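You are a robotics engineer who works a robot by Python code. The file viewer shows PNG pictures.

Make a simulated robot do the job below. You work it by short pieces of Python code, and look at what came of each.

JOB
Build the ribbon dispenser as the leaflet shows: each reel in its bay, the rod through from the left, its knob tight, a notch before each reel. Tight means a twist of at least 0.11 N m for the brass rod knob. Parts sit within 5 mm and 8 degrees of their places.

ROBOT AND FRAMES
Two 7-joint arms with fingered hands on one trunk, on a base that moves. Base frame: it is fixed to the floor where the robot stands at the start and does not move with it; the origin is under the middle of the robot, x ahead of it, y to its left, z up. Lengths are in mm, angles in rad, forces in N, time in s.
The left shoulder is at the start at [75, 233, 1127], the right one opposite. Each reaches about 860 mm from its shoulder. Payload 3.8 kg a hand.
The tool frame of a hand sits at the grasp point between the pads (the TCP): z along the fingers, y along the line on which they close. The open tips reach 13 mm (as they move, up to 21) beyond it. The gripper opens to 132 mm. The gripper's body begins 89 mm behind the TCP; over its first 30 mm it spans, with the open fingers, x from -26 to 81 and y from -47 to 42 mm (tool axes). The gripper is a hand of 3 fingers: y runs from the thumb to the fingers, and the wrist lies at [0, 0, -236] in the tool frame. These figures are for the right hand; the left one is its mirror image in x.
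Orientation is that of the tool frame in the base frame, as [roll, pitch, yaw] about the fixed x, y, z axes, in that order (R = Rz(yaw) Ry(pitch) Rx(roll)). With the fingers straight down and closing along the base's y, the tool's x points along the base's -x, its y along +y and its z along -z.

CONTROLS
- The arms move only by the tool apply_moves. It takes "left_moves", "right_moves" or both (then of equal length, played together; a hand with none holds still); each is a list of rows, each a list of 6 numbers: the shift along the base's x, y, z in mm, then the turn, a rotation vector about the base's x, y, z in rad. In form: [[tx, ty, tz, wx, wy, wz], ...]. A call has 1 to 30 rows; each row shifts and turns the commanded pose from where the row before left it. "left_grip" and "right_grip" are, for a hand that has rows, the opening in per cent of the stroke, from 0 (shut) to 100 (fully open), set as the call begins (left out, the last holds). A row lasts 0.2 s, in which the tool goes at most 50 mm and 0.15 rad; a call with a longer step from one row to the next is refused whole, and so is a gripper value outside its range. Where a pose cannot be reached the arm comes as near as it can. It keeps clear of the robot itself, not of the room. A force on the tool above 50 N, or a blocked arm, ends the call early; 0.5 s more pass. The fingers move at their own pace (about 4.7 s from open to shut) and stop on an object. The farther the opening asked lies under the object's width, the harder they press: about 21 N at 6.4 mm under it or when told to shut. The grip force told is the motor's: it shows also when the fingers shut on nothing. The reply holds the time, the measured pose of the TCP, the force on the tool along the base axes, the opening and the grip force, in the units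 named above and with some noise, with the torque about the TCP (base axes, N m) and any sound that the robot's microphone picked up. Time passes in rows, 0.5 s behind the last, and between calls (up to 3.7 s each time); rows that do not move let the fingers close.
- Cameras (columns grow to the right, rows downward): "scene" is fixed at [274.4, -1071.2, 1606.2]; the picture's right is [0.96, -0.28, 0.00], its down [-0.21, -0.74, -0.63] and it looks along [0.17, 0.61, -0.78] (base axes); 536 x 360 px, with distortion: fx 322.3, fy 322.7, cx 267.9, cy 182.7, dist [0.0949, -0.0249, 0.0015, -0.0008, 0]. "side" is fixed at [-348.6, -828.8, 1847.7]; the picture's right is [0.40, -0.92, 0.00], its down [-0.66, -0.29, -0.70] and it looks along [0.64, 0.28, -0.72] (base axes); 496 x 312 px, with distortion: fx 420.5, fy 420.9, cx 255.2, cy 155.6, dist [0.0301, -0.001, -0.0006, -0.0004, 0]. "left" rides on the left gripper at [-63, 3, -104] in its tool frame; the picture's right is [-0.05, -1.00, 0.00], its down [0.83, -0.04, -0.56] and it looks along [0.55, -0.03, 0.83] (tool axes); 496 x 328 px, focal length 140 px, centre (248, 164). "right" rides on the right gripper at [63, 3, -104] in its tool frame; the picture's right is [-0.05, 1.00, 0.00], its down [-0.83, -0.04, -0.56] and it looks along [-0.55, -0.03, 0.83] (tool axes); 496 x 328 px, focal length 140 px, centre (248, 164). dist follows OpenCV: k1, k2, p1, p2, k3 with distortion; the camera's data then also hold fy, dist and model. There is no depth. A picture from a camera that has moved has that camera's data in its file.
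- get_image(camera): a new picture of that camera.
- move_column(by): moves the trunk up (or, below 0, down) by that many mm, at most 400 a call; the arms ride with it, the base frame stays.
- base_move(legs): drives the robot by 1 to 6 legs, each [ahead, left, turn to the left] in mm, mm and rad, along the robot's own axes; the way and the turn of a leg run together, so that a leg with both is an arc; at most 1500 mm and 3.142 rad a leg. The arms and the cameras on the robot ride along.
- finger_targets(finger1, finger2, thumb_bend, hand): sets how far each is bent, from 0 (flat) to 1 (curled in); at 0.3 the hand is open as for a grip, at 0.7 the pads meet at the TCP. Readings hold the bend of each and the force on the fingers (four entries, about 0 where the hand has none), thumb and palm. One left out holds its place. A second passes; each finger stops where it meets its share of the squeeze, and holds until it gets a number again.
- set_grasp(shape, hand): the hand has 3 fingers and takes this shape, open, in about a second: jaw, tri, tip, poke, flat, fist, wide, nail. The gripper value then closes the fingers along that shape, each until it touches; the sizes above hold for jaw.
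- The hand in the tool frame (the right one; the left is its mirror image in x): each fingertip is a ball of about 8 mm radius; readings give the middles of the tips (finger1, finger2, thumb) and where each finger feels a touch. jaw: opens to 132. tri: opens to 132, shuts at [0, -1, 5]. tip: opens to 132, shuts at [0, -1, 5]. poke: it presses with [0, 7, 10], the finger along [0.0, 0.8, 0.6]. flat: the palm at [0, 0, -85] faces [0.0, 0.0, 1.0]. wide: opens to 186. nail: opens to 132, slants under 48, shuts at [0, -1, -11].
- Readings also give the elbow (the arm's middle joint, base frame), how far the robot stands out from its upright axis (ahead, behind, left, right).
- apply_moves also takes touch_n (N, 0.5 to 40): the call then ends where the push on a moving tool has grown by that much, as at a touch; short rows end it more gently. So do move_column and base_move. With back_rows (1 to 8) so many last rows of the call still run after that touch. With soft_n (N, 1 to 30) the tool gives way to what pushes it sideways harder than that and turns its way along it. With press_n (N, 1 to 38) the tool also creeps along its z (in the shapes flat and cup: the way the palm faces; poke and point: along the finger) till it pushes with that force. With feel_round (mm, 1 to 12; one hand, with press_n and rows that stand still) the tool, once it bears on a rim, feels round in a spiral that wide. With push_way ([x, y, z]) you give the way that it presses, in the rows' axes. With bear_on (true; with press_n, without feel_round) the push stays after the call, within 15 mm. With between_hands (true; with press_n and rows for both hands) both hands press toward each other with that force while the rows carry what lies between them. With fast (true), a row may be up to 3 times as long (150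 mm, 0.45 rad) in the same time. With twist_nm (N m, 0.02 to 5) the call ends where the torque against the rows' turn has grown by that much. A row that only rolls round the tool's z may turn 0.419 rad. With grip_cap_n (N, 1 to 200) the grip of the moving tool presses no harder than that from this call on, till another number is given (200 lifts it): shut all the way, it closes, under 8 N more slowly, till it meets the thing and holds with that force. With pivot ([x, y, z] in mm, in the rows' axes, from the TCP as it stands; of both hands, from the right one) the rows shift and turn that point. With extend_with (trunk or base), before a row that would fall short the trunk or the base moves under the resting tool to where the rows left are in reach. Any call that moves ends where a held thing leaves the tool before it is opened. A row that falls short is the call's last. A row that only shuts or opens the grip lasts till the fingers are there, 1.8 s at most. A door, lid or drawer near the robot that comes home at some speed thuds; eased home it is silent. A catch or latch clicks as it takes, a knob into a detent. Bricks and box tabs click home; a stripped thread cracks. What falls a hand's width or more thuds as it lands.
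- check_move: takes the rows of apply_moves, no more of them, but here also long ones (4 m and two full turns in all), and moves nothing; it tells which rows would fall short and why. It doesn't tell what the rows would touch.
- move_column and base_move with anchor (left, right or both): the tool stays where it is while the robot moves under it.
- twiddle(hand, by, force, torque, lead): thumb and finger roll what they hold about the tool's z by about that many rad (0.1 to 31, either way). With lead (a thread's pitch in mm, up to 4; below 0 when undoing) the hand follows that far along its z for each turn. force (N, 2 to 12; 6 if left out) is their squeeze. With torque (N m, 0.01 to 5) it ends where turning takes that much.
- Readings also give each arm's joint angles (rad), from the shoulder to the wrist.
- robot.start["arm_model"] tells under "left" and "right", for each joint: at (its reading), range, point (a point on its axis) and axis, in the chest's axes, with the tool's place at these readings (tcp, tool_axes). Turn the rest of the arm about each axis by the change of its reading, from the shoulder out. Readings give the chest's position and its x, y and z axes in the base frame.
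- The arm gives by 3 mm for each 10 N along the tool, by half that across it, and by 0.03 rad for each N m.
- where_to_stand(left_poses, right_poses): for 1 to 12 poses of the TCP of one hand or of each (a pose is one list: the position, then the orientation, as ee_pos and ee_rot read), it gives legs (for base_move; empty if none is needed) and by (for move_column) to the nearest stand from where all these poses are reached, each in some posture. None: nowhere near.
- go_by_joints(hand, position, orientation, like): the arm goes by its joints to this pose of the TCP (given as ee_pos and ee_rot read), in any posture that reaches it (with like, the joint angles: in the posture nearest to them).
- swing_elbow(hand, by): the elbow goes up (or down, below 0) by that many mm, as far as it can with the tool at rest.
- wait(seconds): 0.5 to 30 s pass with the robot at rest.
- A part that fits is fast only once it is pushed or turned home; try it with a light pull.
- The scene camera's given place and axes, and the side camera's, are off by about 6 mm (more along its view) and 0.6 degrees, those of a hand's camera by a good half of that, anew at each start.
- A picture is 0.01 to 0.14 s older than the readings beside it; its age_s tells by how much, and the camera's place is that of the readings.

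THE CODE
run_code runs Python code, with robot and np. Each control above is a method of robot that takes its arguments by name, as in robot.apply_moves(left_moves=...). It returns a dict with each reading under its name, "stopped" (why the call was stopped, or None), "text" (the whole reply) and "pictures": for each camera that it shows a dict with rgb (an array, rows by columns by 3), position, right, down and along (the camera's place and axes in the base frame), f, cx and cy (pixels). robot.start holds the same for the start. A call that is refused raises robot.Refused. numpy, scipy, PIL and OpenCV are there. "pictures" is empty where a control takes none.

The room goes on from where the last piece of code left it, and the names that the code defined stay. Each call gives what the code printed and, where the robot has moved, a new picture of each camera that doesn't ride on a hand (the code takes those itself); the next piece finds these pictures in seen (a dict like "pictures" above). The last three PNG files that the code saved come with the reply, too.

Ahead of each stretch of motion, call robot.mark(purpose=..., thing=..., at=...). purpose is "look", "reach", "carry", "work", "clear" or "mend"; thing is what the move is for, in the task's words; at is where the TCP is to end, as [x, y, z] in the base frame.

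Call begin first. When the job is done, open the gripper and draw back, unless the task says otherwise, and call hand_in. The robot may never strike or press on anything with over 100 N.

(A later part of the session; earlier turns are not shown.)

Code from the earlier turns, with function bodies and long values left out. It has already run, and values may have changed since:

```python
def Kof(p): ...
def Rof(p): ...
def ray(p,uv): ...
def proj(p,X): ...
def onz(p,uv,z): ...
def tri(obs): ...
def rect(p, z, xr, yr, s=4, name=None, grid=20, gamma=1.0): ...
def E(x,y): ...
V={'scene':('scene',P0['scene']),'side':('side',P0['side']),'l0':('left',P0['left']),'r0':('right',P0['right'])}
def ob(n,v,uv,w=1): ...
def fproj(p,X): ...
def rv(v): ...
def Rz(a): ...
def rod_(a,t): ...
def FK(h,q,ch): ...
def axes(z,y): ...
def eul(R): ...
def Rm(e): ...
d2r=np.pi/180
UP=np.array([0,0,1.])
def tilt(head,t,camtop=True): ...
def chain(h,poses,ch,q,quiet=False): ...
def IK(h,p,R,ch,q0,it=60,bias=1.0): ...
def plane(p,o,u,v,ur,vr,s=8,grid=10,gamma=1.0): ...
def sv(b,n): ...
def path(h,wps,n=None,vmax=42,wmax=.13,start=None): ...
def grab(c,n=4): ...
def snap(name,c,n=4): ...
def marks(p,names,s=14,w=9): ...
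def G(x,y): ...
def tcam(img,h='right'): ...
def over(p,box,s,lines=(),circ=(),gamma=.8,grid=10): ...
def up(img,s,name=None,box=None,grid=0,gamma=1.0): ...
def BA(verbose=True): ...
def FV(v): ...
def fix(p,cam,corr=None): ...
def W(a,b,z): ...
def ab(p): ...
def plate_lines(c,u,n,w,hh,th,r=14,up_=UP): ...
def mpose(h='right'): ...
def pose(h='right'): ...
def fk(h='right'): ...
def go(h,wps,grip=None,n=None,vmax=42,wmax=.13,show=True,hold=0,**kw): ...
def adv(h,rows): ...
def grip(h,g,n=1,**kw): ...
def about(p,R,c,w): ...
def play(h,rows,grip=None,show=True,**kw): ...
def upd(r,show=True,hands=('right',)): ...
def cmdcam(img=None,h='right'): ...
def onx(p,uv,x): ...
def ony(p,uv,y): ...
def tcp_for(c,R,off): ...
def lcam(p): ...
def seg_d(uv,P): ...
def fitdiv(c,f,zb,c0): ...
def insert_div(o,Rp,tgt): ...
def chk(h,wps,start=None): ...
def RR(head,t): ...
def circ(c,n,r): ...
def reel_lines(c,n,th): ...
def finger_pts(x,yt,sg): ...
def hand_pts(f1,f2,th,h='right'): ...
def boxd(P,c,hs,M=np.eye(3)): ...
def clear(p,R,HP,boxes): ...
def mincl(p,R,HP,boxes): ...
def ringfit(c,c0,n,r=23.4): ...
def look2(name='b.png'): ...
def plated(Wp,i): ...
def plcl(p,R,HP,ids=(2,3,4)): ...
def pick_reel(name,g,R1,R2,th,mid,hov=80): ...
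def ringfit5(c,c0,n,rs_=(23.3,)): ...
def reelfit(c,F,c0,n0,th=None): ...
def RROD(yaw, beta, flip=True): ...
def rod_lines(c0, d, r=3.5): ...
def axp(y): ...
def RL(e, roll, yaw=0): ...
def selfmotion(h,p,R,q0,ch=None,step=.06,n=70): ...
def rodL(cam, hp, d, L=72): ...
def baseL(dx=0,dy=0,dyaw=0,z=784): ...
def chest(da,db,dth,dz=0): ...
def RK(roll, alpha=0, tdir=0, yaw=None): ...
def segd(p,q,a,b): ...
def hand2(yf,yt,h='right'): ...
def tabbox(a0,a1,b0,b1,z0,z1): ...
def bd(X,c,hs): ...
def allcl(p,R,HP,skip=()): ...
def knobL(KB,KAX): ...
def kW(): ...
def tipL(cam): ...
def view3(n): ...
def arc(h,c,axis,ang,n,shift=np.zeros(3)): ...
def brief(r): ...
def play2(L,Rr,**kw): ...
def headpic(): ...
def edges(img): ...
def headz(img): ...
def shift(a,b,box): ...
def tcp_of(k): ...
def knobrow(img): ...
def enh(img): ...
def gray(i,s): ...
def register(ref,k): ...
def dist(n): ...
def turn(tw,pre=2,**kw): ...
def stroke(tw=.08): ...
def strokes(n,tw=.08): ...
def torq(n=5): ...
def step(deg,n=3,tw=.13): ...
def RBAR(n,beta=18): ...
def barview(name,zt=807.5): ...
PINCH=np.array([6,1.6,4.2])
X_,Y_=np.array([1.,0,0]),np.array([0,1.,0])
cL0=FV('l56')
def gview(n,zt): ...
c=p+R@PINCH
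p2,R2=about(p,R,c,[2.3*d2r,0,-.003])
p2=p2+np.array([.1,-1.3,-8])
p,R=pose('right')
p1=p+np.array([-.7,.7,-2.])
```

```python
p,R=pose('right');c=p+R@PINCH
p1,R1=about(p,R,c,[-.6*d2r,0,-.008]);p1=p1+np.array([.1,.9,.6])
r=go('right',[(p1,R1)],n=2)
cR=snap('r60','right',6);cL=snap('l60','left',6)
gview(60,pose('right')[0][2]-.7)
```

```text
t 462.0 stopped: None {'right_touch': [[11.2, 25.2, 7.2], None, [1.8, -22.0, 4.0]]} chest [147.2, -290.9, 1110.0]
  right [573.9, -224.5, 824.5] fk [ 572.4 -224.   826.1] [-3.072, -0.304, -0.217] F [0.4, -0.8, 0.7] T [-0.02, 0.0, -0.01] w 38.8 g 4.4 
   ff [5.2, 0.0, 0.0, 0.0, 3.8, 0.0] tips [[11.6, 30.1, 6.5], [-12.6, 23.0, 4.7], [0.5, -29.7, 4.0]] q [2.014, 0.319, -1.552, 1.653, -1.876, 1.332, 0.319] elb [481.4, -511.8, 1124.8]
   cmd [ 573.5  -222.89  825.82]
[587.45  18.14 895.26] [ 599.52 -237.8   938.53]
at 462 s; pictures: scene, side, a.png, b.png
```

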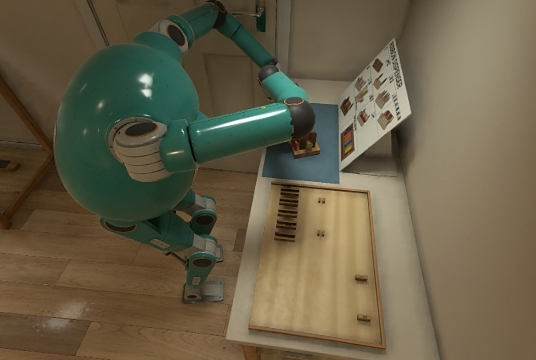

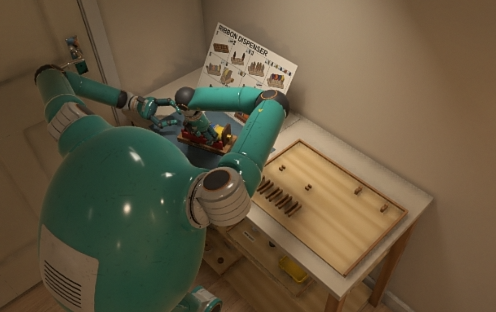

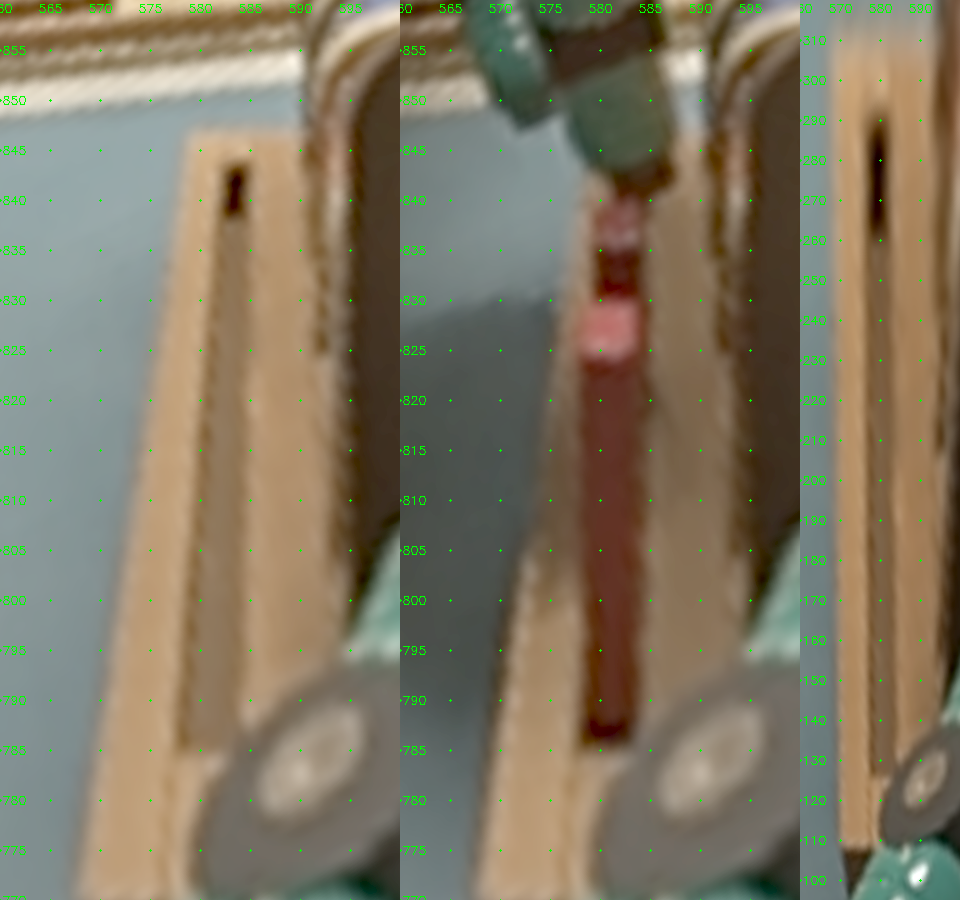

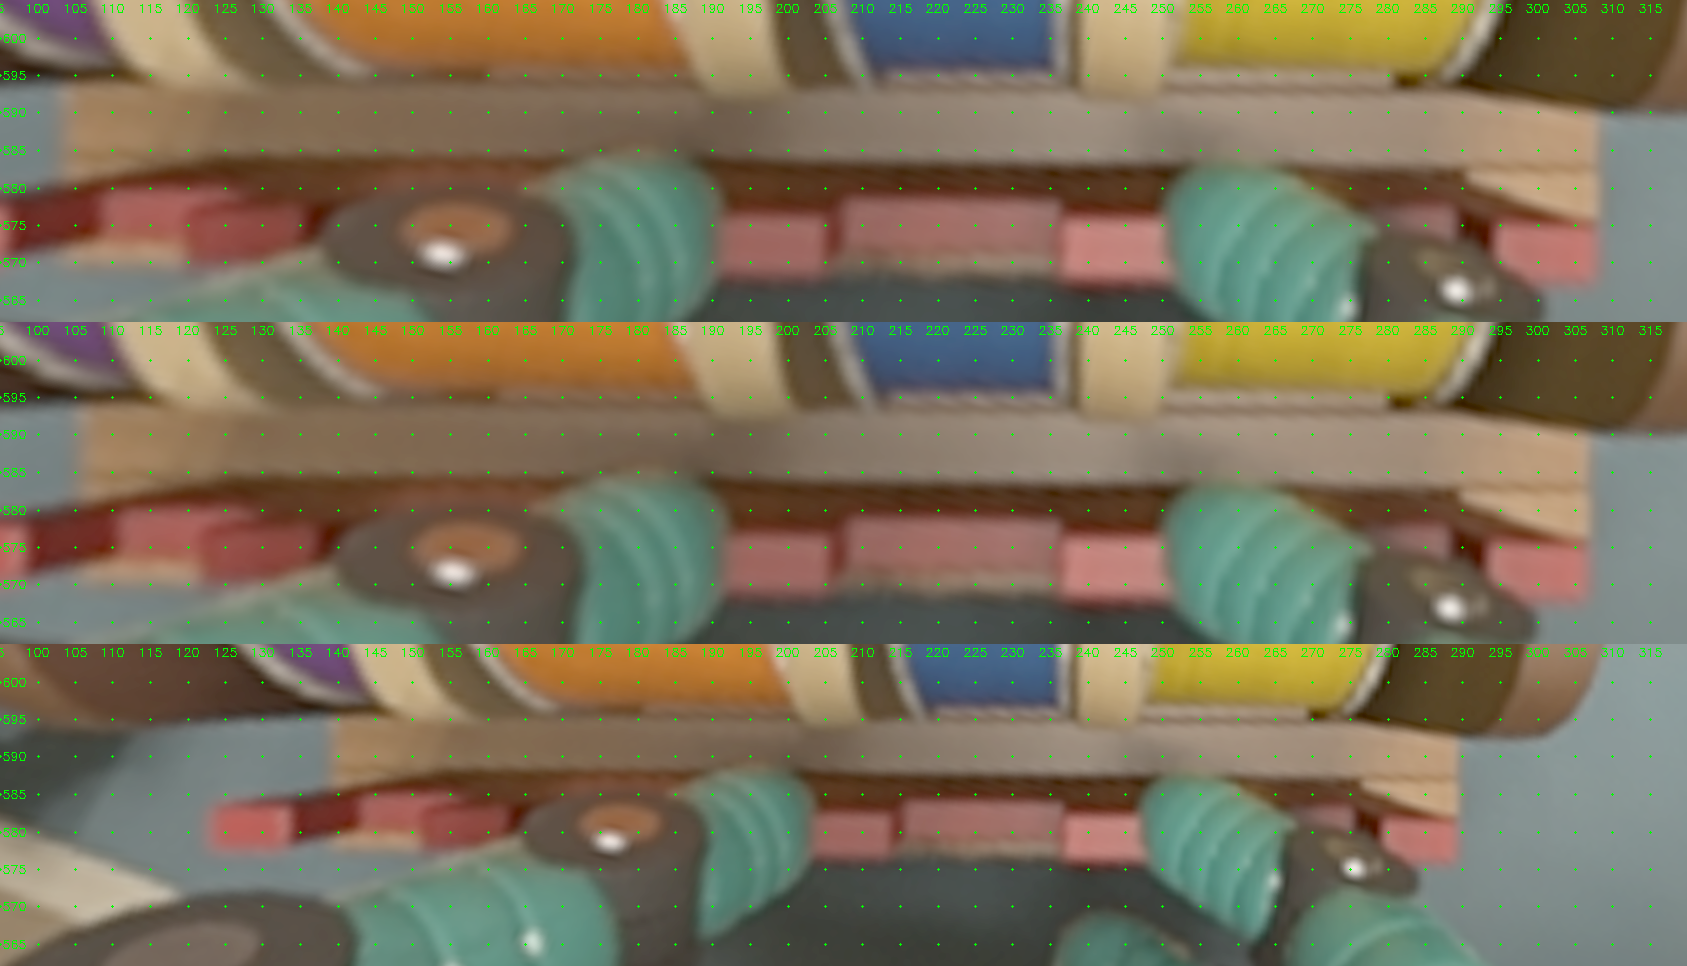

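```python
p,R=pose('right');c=p+R@PINCH
p1,R1=about(p,R,c,[-.6*d2r,0,0]);p1=p1+np.array([0,.9,-.8])
r=go('right',[(p1,R1),(p1-UP*16,R1)],vmax=1.2,wmax=.01,touch_n=2.2)
cR=snap('r61','right',6);cL=snap('l61','left',6)
gview(61,pose('right')[0][2]-.7)
```

```text
t 463.6 stopped: stopped in row 5 (right hand): the force on the tool changed by as much as was asked; the commanded pose now lies on the row's line, as far along as the tool got {'right_touch': [[10.0, 25.7, 8.3], None, [1.6, -20.9, 3.8]]} chest [147.1, -290.8, 1110.0]
  right [574.2, -223.8, 824.3] fk [ 572.5 -222.8  826.3] [-3.084, -0.305, -0.214] F [0.2, 0.0, 1.0] T [-0.04, -0.02, -0.03] w 37.7 g 5.9 
   ff [6.4, 0.0, 0.0, 0.0, 5.5, 0.1] tips [[11.6, 30.1, 6.5], [-12.1, 22.4, 4.9], [0.0, -27.8, 3.6]] q [2.018, 0.309, -1.553, 1.642, -1.871, 1.34, 0.316] elb [481.4, -512.6, 1125.4]
   cmd [ 573.5  -222.25  825.26]
[587.45  18.14 895.26] [ 599.68 -235.89  938.09]
at 464 s; pictures: scene, side, a.png, b.png
```

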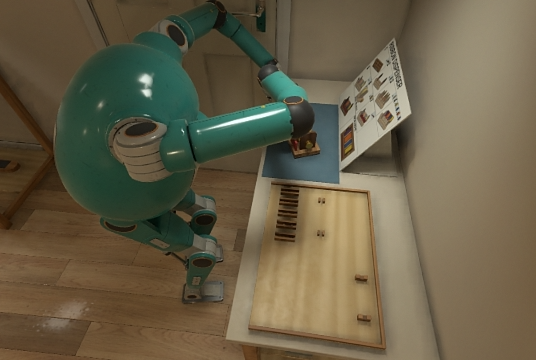

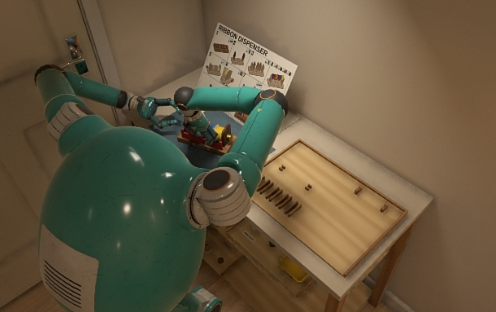

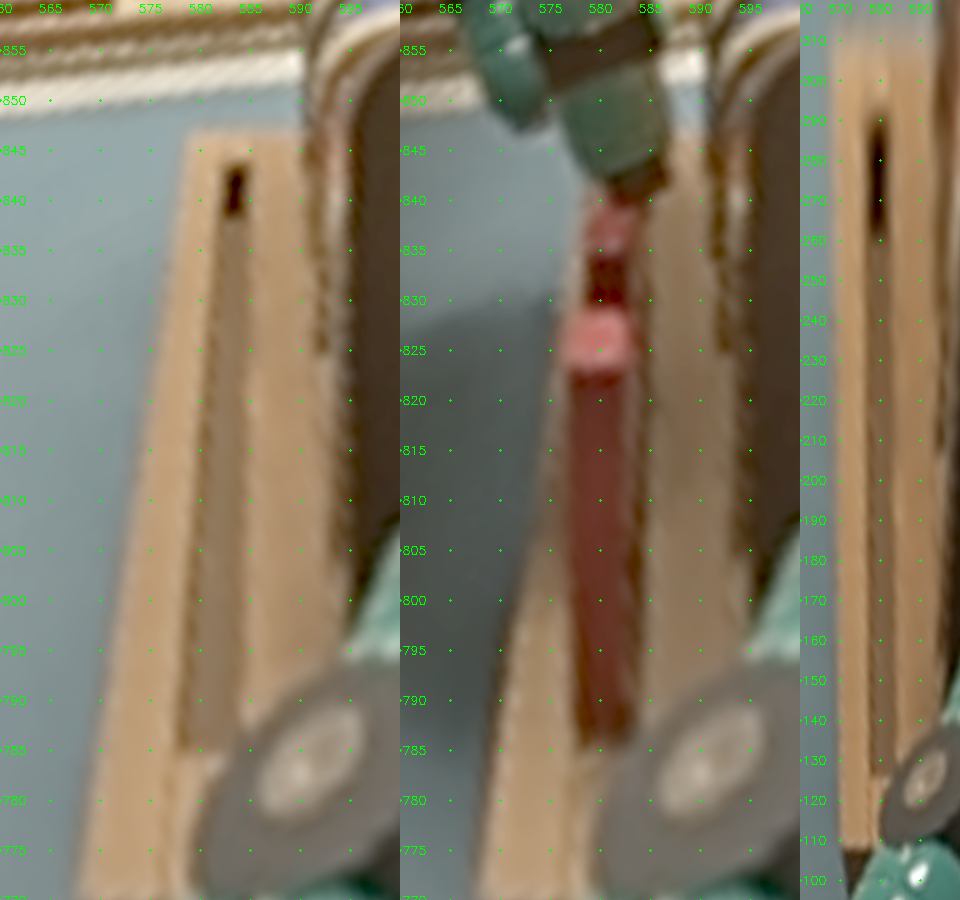

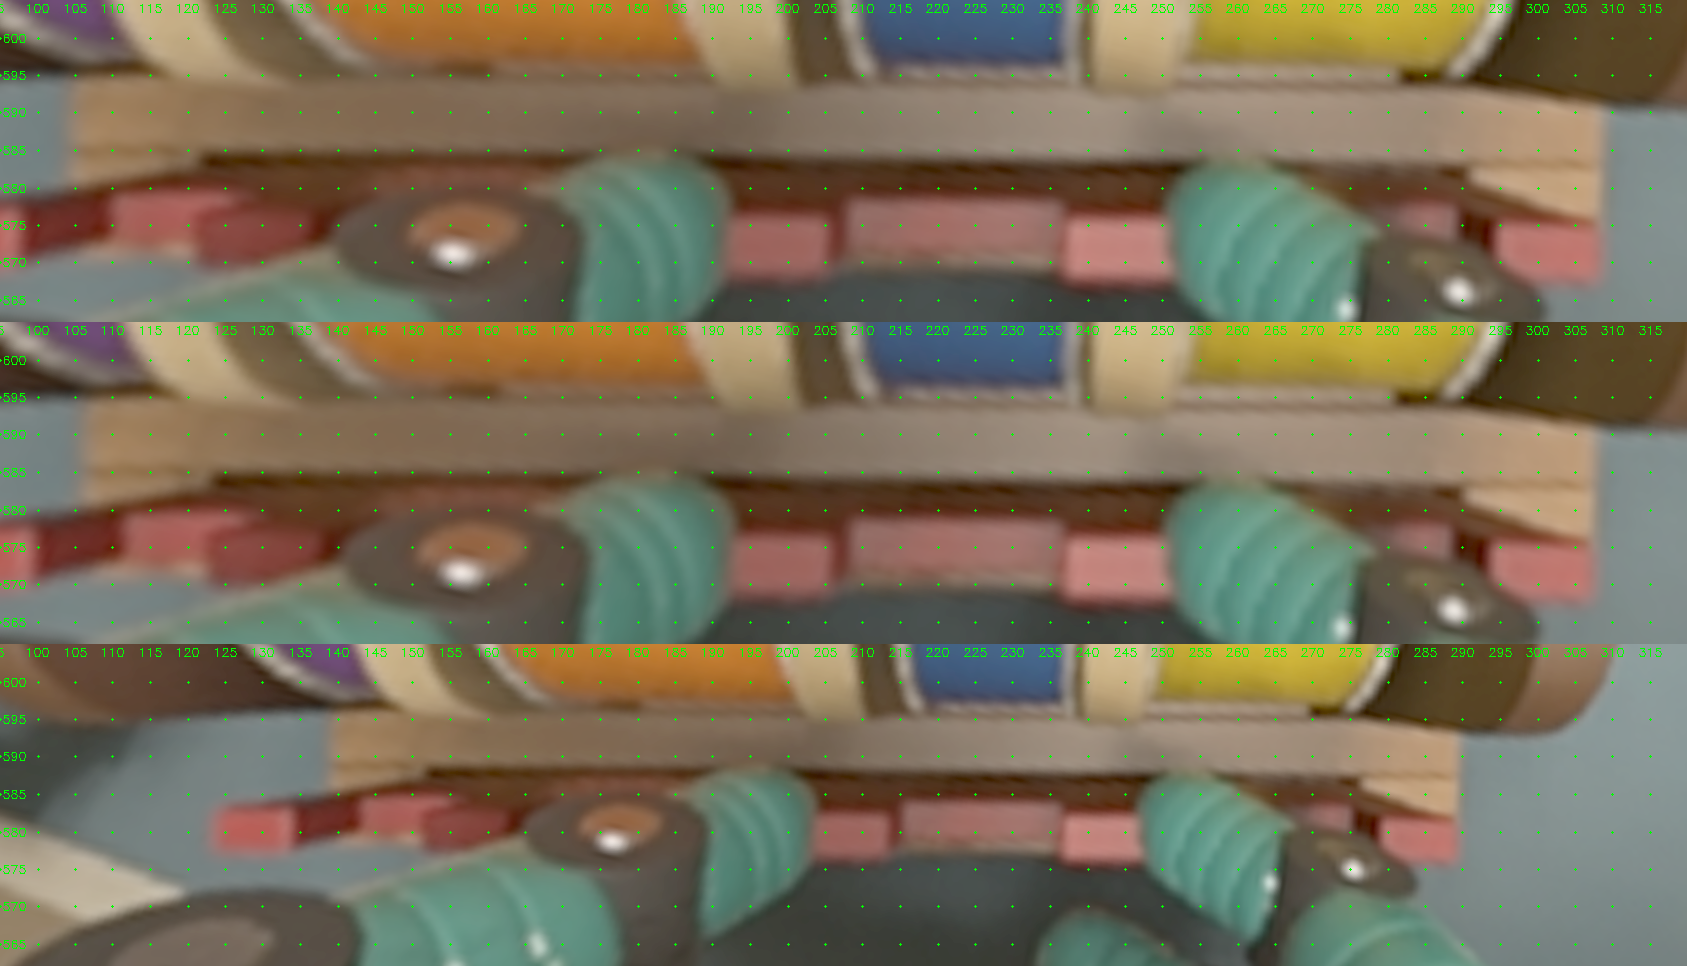

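```python
p,R=pose('right');c=p+R@PINCH
p1,R1=about(p,R,c,[0,0,.002]);p1=p1+np.array([1.2,-.3,.3])
r=go('right',[(p+np.array([.4,0,.7]),R),(p1,R1),(p1-UP*17,R1)],vmax=1.1,wmax=.01,touch_n=2.2)
cR=snap('r62','right',6);cL=snap('l62','left',6)
gview(62,pose('right')[0][2]-.7)
```

```text
t 465.5 stopped: stopped in row 7 (right hand): the force on the tool changed by as much as was asked; the commanded pose now lies on the row's line, as far along as the tool got {'right_touch': [[9.6, 26.8, 8.0], None, [1.1, -21.1, 3.9]]} chest [147.1, -290.8, 1110.0]
  right [573.9, -223.7, 824.4] fk [ 574.2 -222.6  826.2] [-3.084, -0.305, -0.214] F [0.3, -0.6, 0.7] T [-0.06, 0.01, 0.01] w 38.0 g 8.1 
   ff [7.9, 0.1, 0.0, 0.0, 6.8, 0.1] tips [[11.6, 30.1, 6.5], [-12.1, 19.2, 4.0], [-0.3, -27.0, 3.1]] q [2.018, 0.307, -1.553, 1.635, -1.871, 1.34, 0.311] elb [481.3, -506.8, 1125.3]
   cmd [ 574.7  -222.56  825.27]
[587.45  18.14 895.26] [ 600.87 -236.2   938.1 ]
at 466 s; pictures: scene, side, a.png, b.png
```

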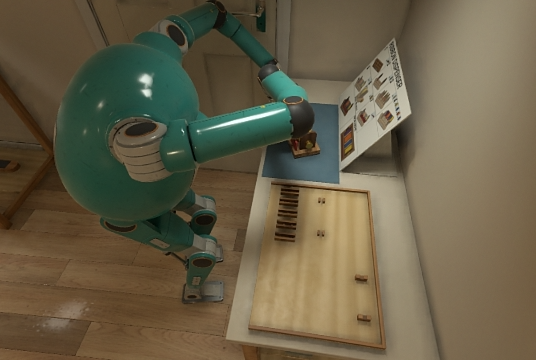

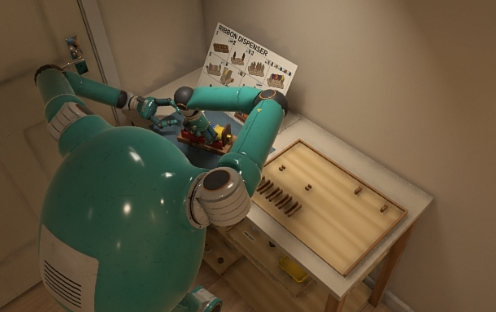

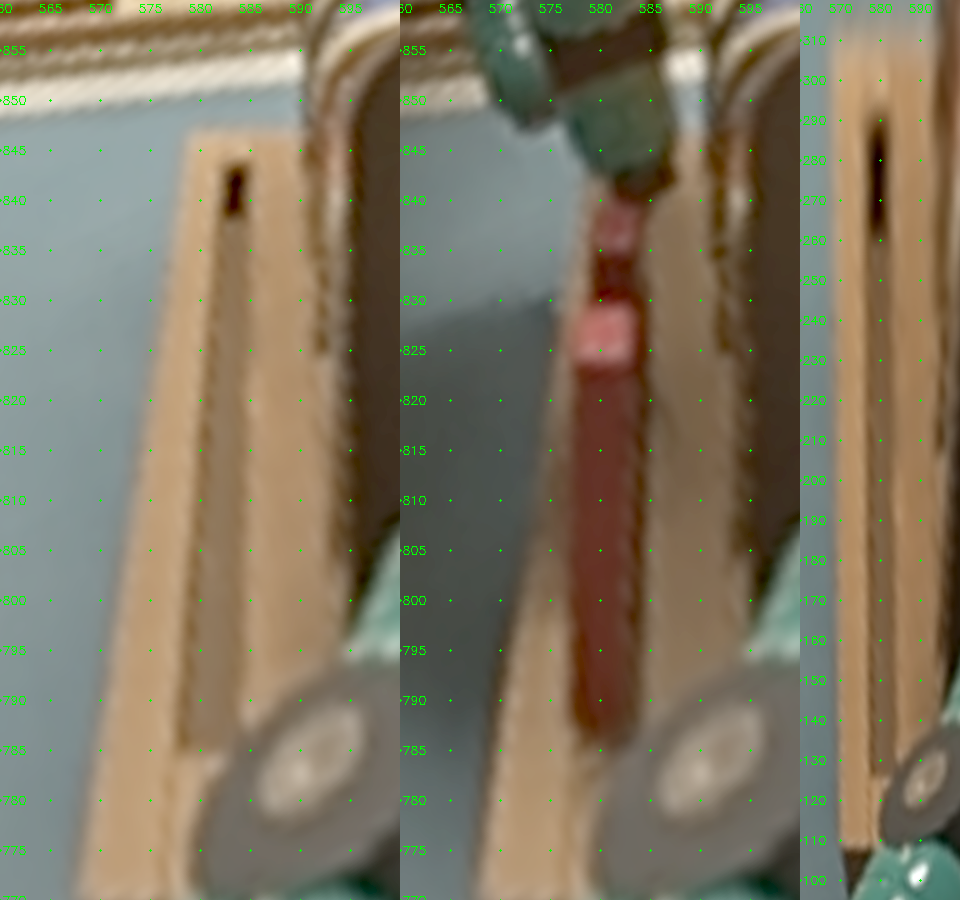

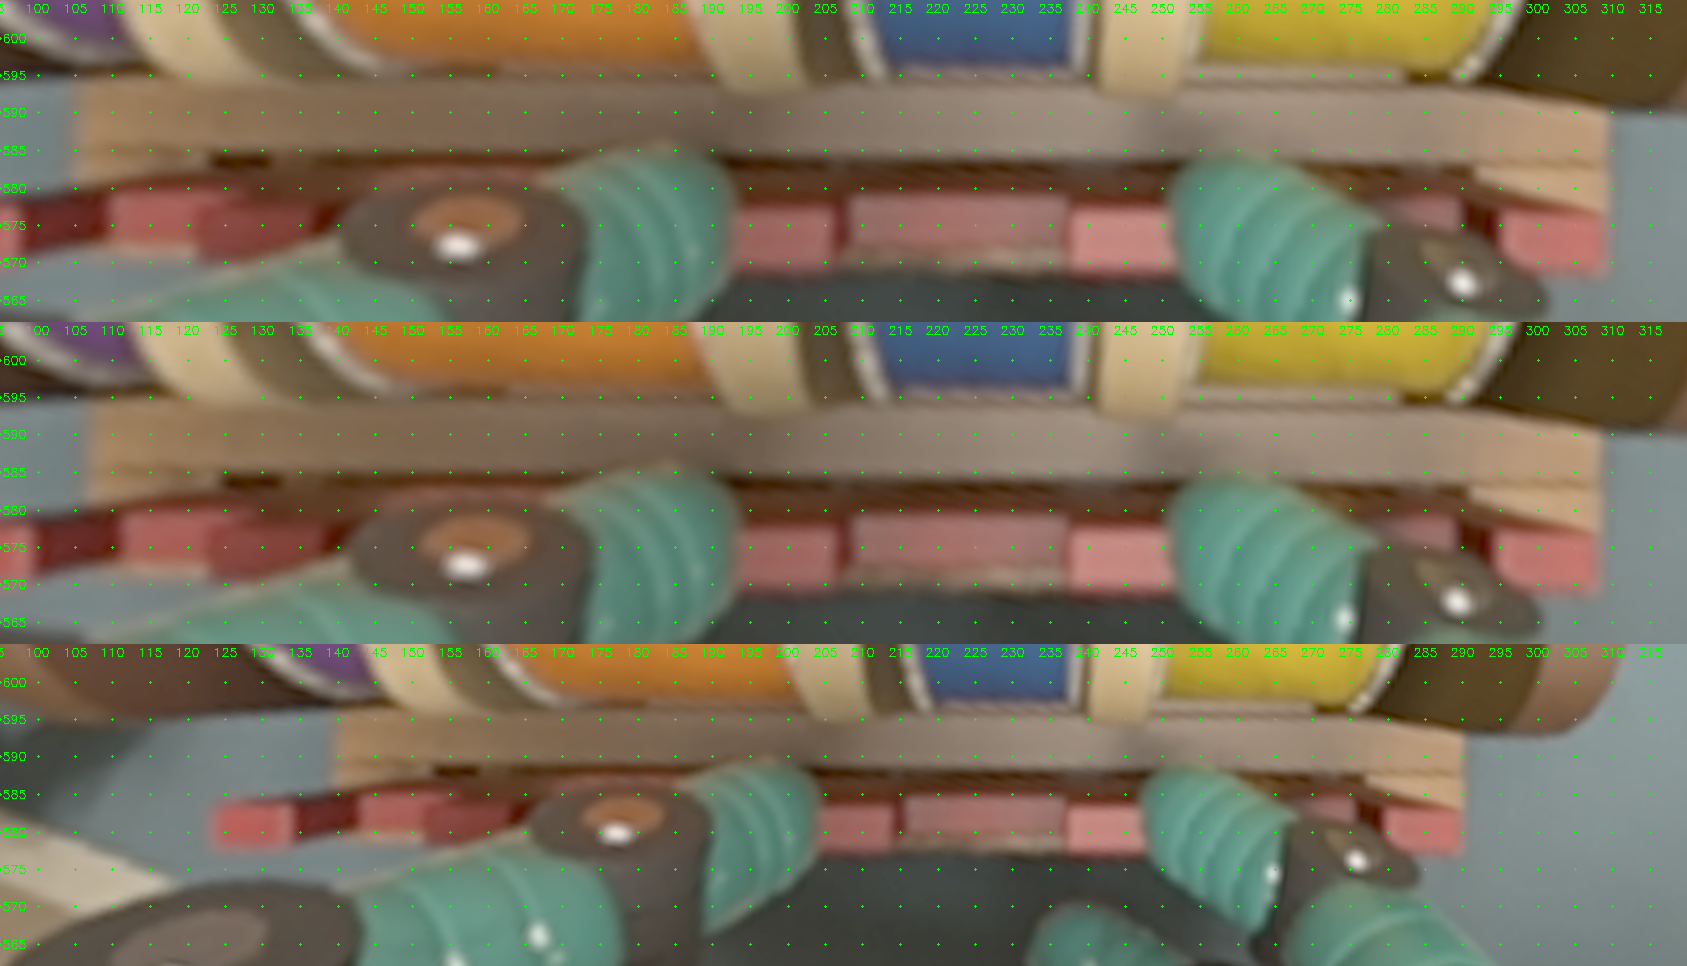

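```python
p,R=pose('right');c=p+R@PINCH
p1,R1=about(p,R,c,[0,-1.2*d2r,0]);p1=p1+np.array([.5,-.5,1.2])
r=go('right',[(p+UP*1.8,R),(p1+UP*.6,R1),(p1,R1)],vmax=1.2,wmax=.02)
cR=snap('r63','right',10);cL=snap('l63','left',10)
def zoom(n):
    cL=dict(cL0);cL['rgb']=V['l%d'%n][1]['rgb'];cc=cmdcam(V['r%d'%n][1]['rgb'],'right')
    A=np.hstack([plane(c_,[0,-125,0],X_,UP,(570,592),(778,805),s=22,grid=2,gamma=.5) for c_ in(cL0,cL)])
    Bq=np.hstack([plane(cc,[0,0,785],-Y_,X_,ur,(572,592),s=22,grid=2,gamma=.5) for ur in((114,136),(278,300))])
    return np.vstack([A,Bq])
sv(zoom(63),'a.png')
```

```text
t 466.7 stopped: None {'right_touch': [[10.7, 24.0, 5.6], None, [0.0, -22.1, 4.3]]} chest [147.2, -290.9, 1110.0]
  right [575.1, -224.3, 824.3] fk [ 573.7 -224.1  826.5] [-3.086, -0.325, -0.214] F [0.8, 0.3, -0.1] T [0.0, -0.01, -0.03] w 38.6 g 3.8 
   ff [3.7, 0.0, 0.0, 0.1, 3.7, 0.0] tips [[11.6, 30.1, 6.5], [-12.5, 23.3, 4.3], [-0.2, -29.2, 4.0]] q [2.021, 0.309, -1.559, 1.651, -1.888, 1.344, 0.332] elb [481.9, -509.4, 1126.3]
   cmd [ 575.15 -223.06  826.33]
at 467 s; pictures: scene, side, a.png
```

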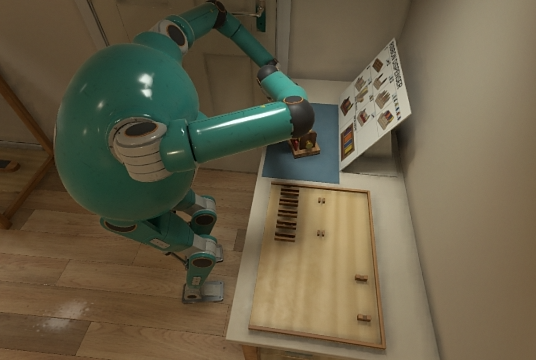

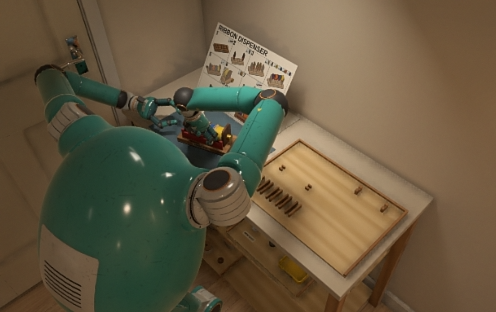

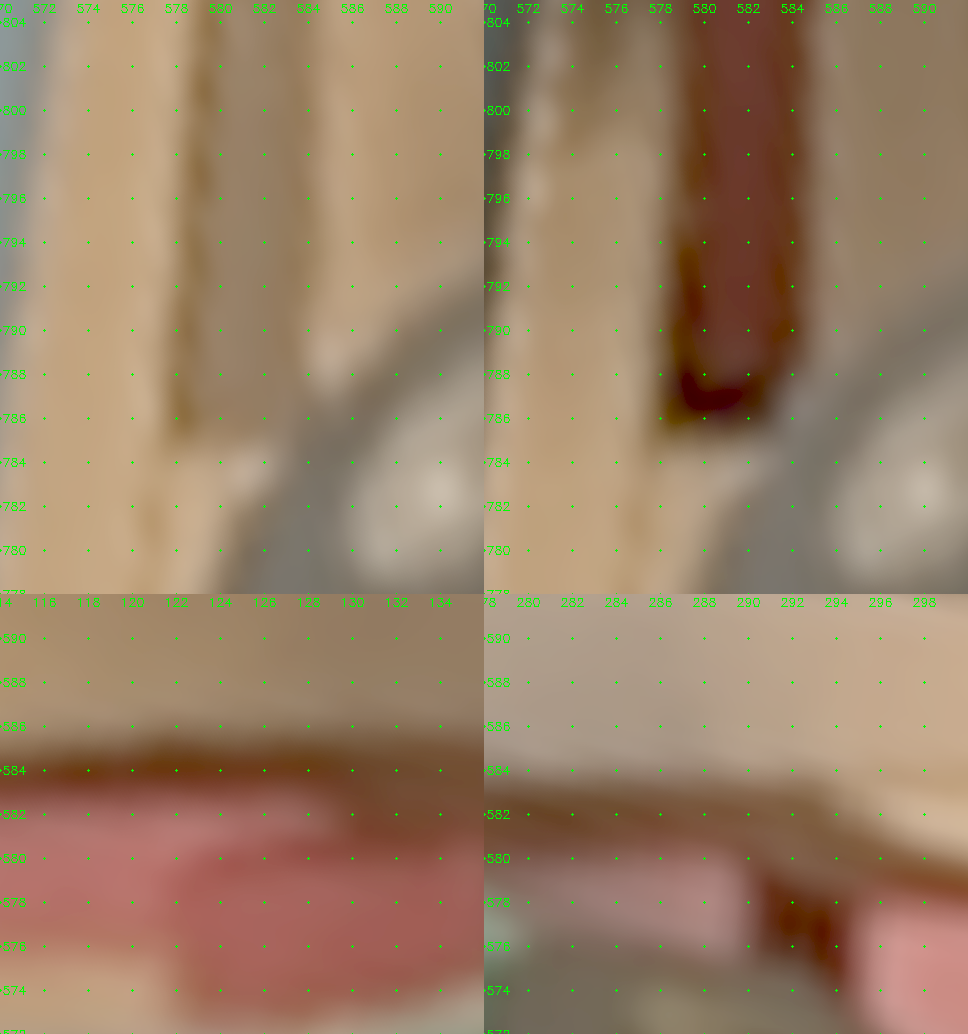

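```python
p,R=pose('right');c=np.array([580.5,-289,786.])
p1,R1=about(p,R,c,[-.6*d2r,0,0]);p1=p1+np.array([-.7,0,0.3])
p2,R2=about(p1,R1,c,[-1.7*d2r,0,0])
r=go('right',[(p1,R1),(p2,R2)],vmax=1.,wmax=.008,touch_n=1.8,hold=2)
cR=snap('r64','right',10);cL=snap('l64','left',10)
gview(64,pose('right')[0][2]-.7);sv(zoom(64),'c.png')
```

```text
t 468.6 stopped: stopped in row 7 (right hand): the force on the tool changed by as much as was asked; the commanded pose now lies on the row's line, as far along as the tool got {'right_touch': [[10.3, 24.3, 6.1], None, [-1.0, -25.5, 7.3]]} chest [147.1, -290.8, 1110.0]
  right [573.6, -222.4, 825.2] fk [ 572.6 -222.7  825.2] [-3.115, -0.33, -0.206] F [-0.5, -0.8, 0.8] T [0.07, 0.0, -0.03] w 39.3 g 3.8 
   ff [4.1, 0.0, 0.1, 0.0, 5.5, 0.1] tips [[11.6, 30.1, 6.5], [-12.0, 24.4, 4.3], [0.3, -28.3, 4.4]] q [2.03, 0.284, -1.566, 1.627, -1.876, 1.365, 0.323] elb [479.1, -499.2, 1128.4]
   cmd [ 574.45 -221.72  824.46]
[587.45  18.14 895.26] [ 598.53 -231.55  938.15]
at 469 s; pictures: scene, side, a.png, b.png, c.png
```

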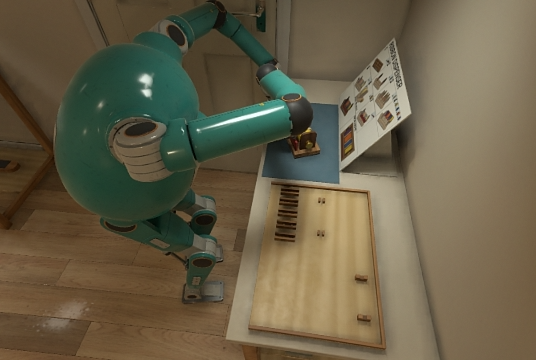

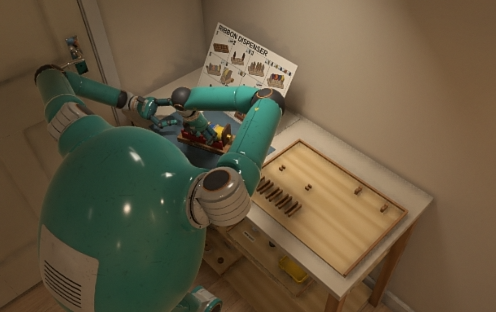

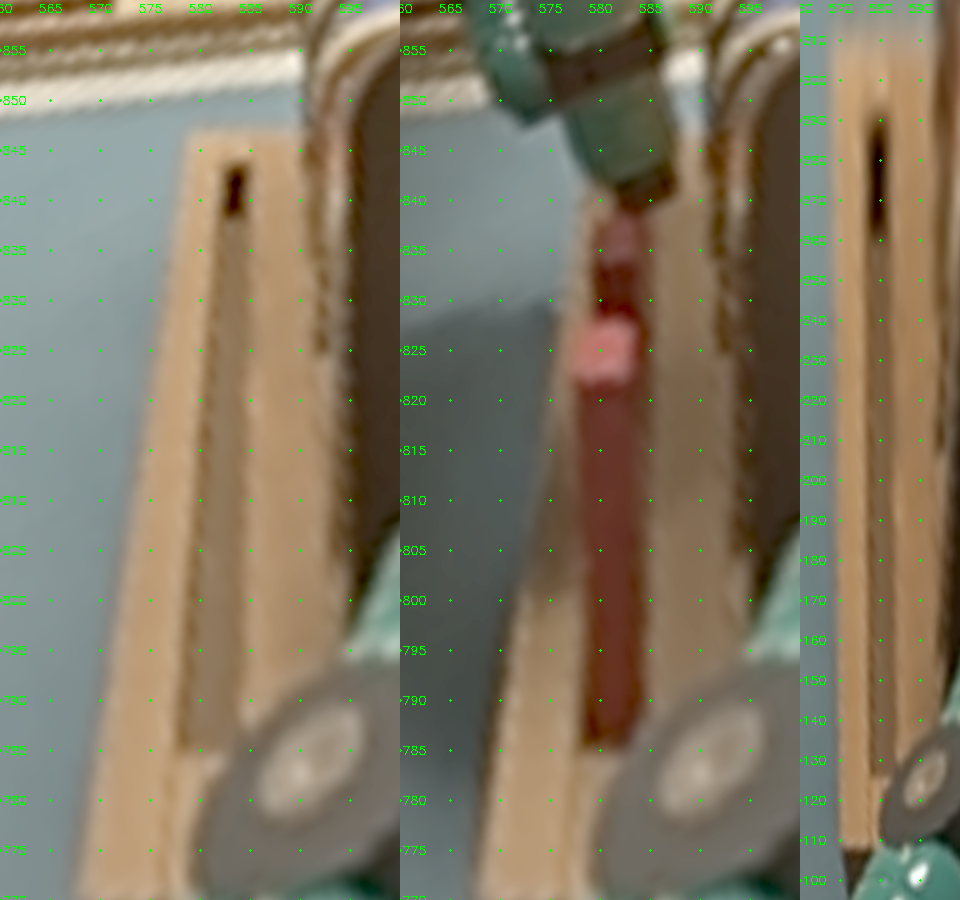

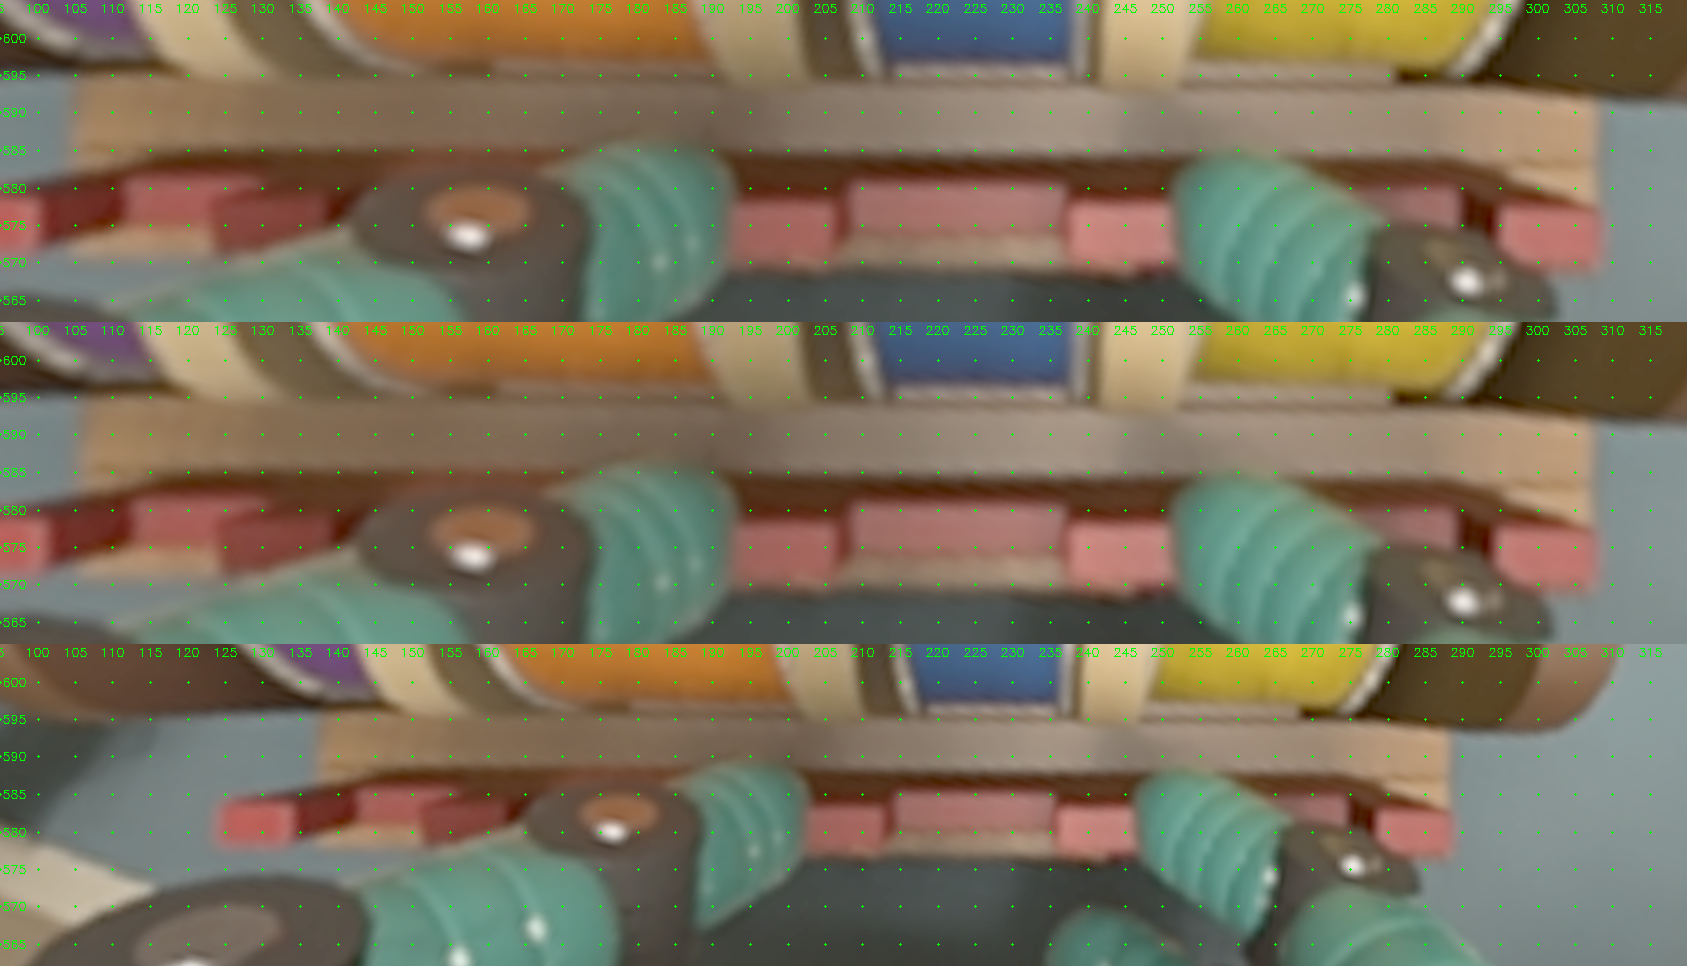

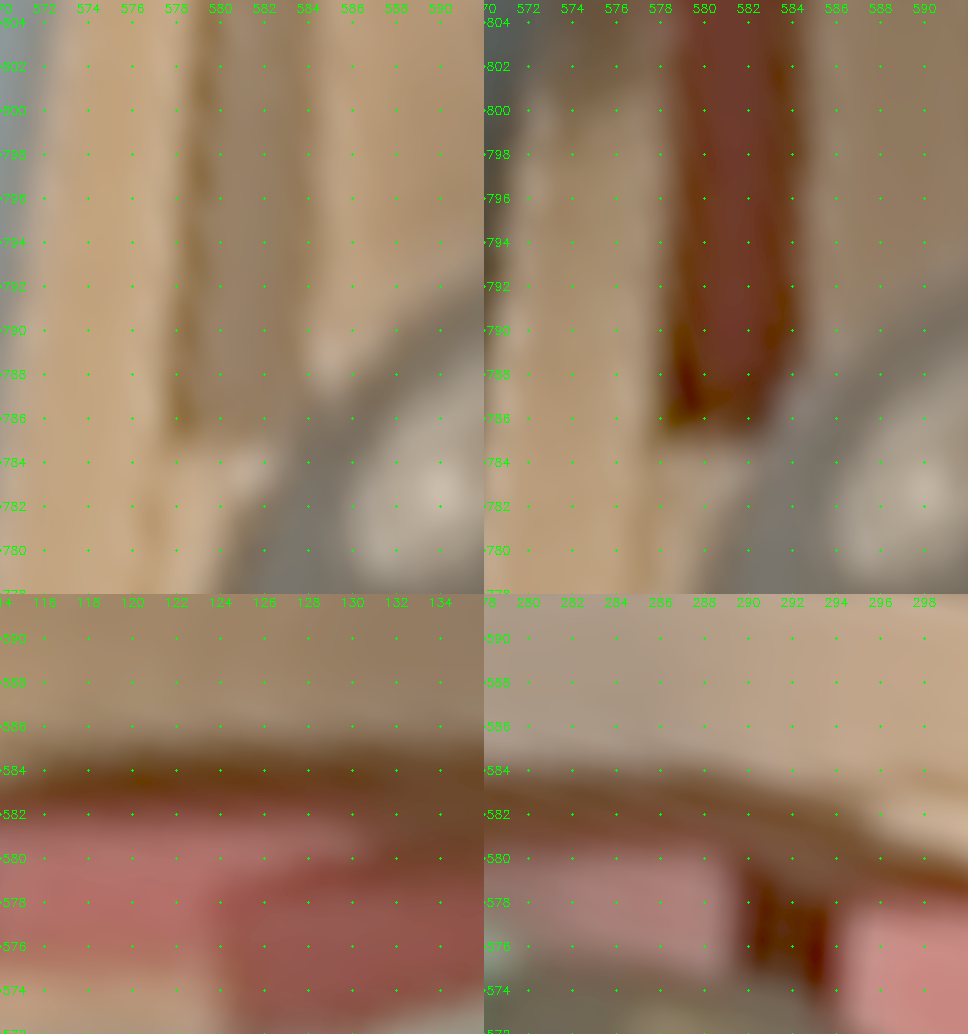

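```python
p,R=pose('right');c=p+R@PINCH
p1,R1=about(p,R,c,[0,1.0*d2r,0]);p1=p1+np.array([-.4,-.4,0])
r=go('right',[(p1,R1),(p1+np.array([0,-.9,-.4]),R1)],vmax=.6,wmax=.009,hold=2)
cR=snap('r65','right',10);cL=snap('l65','left',10)
gview(65,pose('right')[0][2]-.7);sv(zoom(65),'c.png')
```

```text
t 470.2 stopped: None {'left_mean force': [-0.07, -0.01, -0.3], 'right_mean force': [-0.25, 1.0, 0.14], 'right_touch': [[10.5, 24.2, 6.5], None, [-0.3, -24.2, 6.6]]} chest [147.2, -290.8, 1110.0]
  right [573.8, -225.0, 823.5] fk [ 572.5 -223.8  825.8] [-3.126, -0.319, -0.201] F [0.3, 0.7, 0.2] T [0.07, 0.01, 0.0] w 38.6 g 4.8 
   ff [4.3, 0.0, 0.1, 0.0, 5.9, 0.0] tips [[11.6, 30.1, 6.5], [-11.6, 22.5, 4.4], [1.0, -28.8, 3.6]] q [2.03, 0.284, -1.562, 1.618, -1.861, 1.37, 0.307] elb [479.1, -499.2, 1128.4]
   cmd [ 574.09 -223.02  824.17]
[587.45  18.14 895.26] [ 599.64 -231.91  937.62]
at 470 s; pictures: scene, side, a.png, b.png, c.png
```

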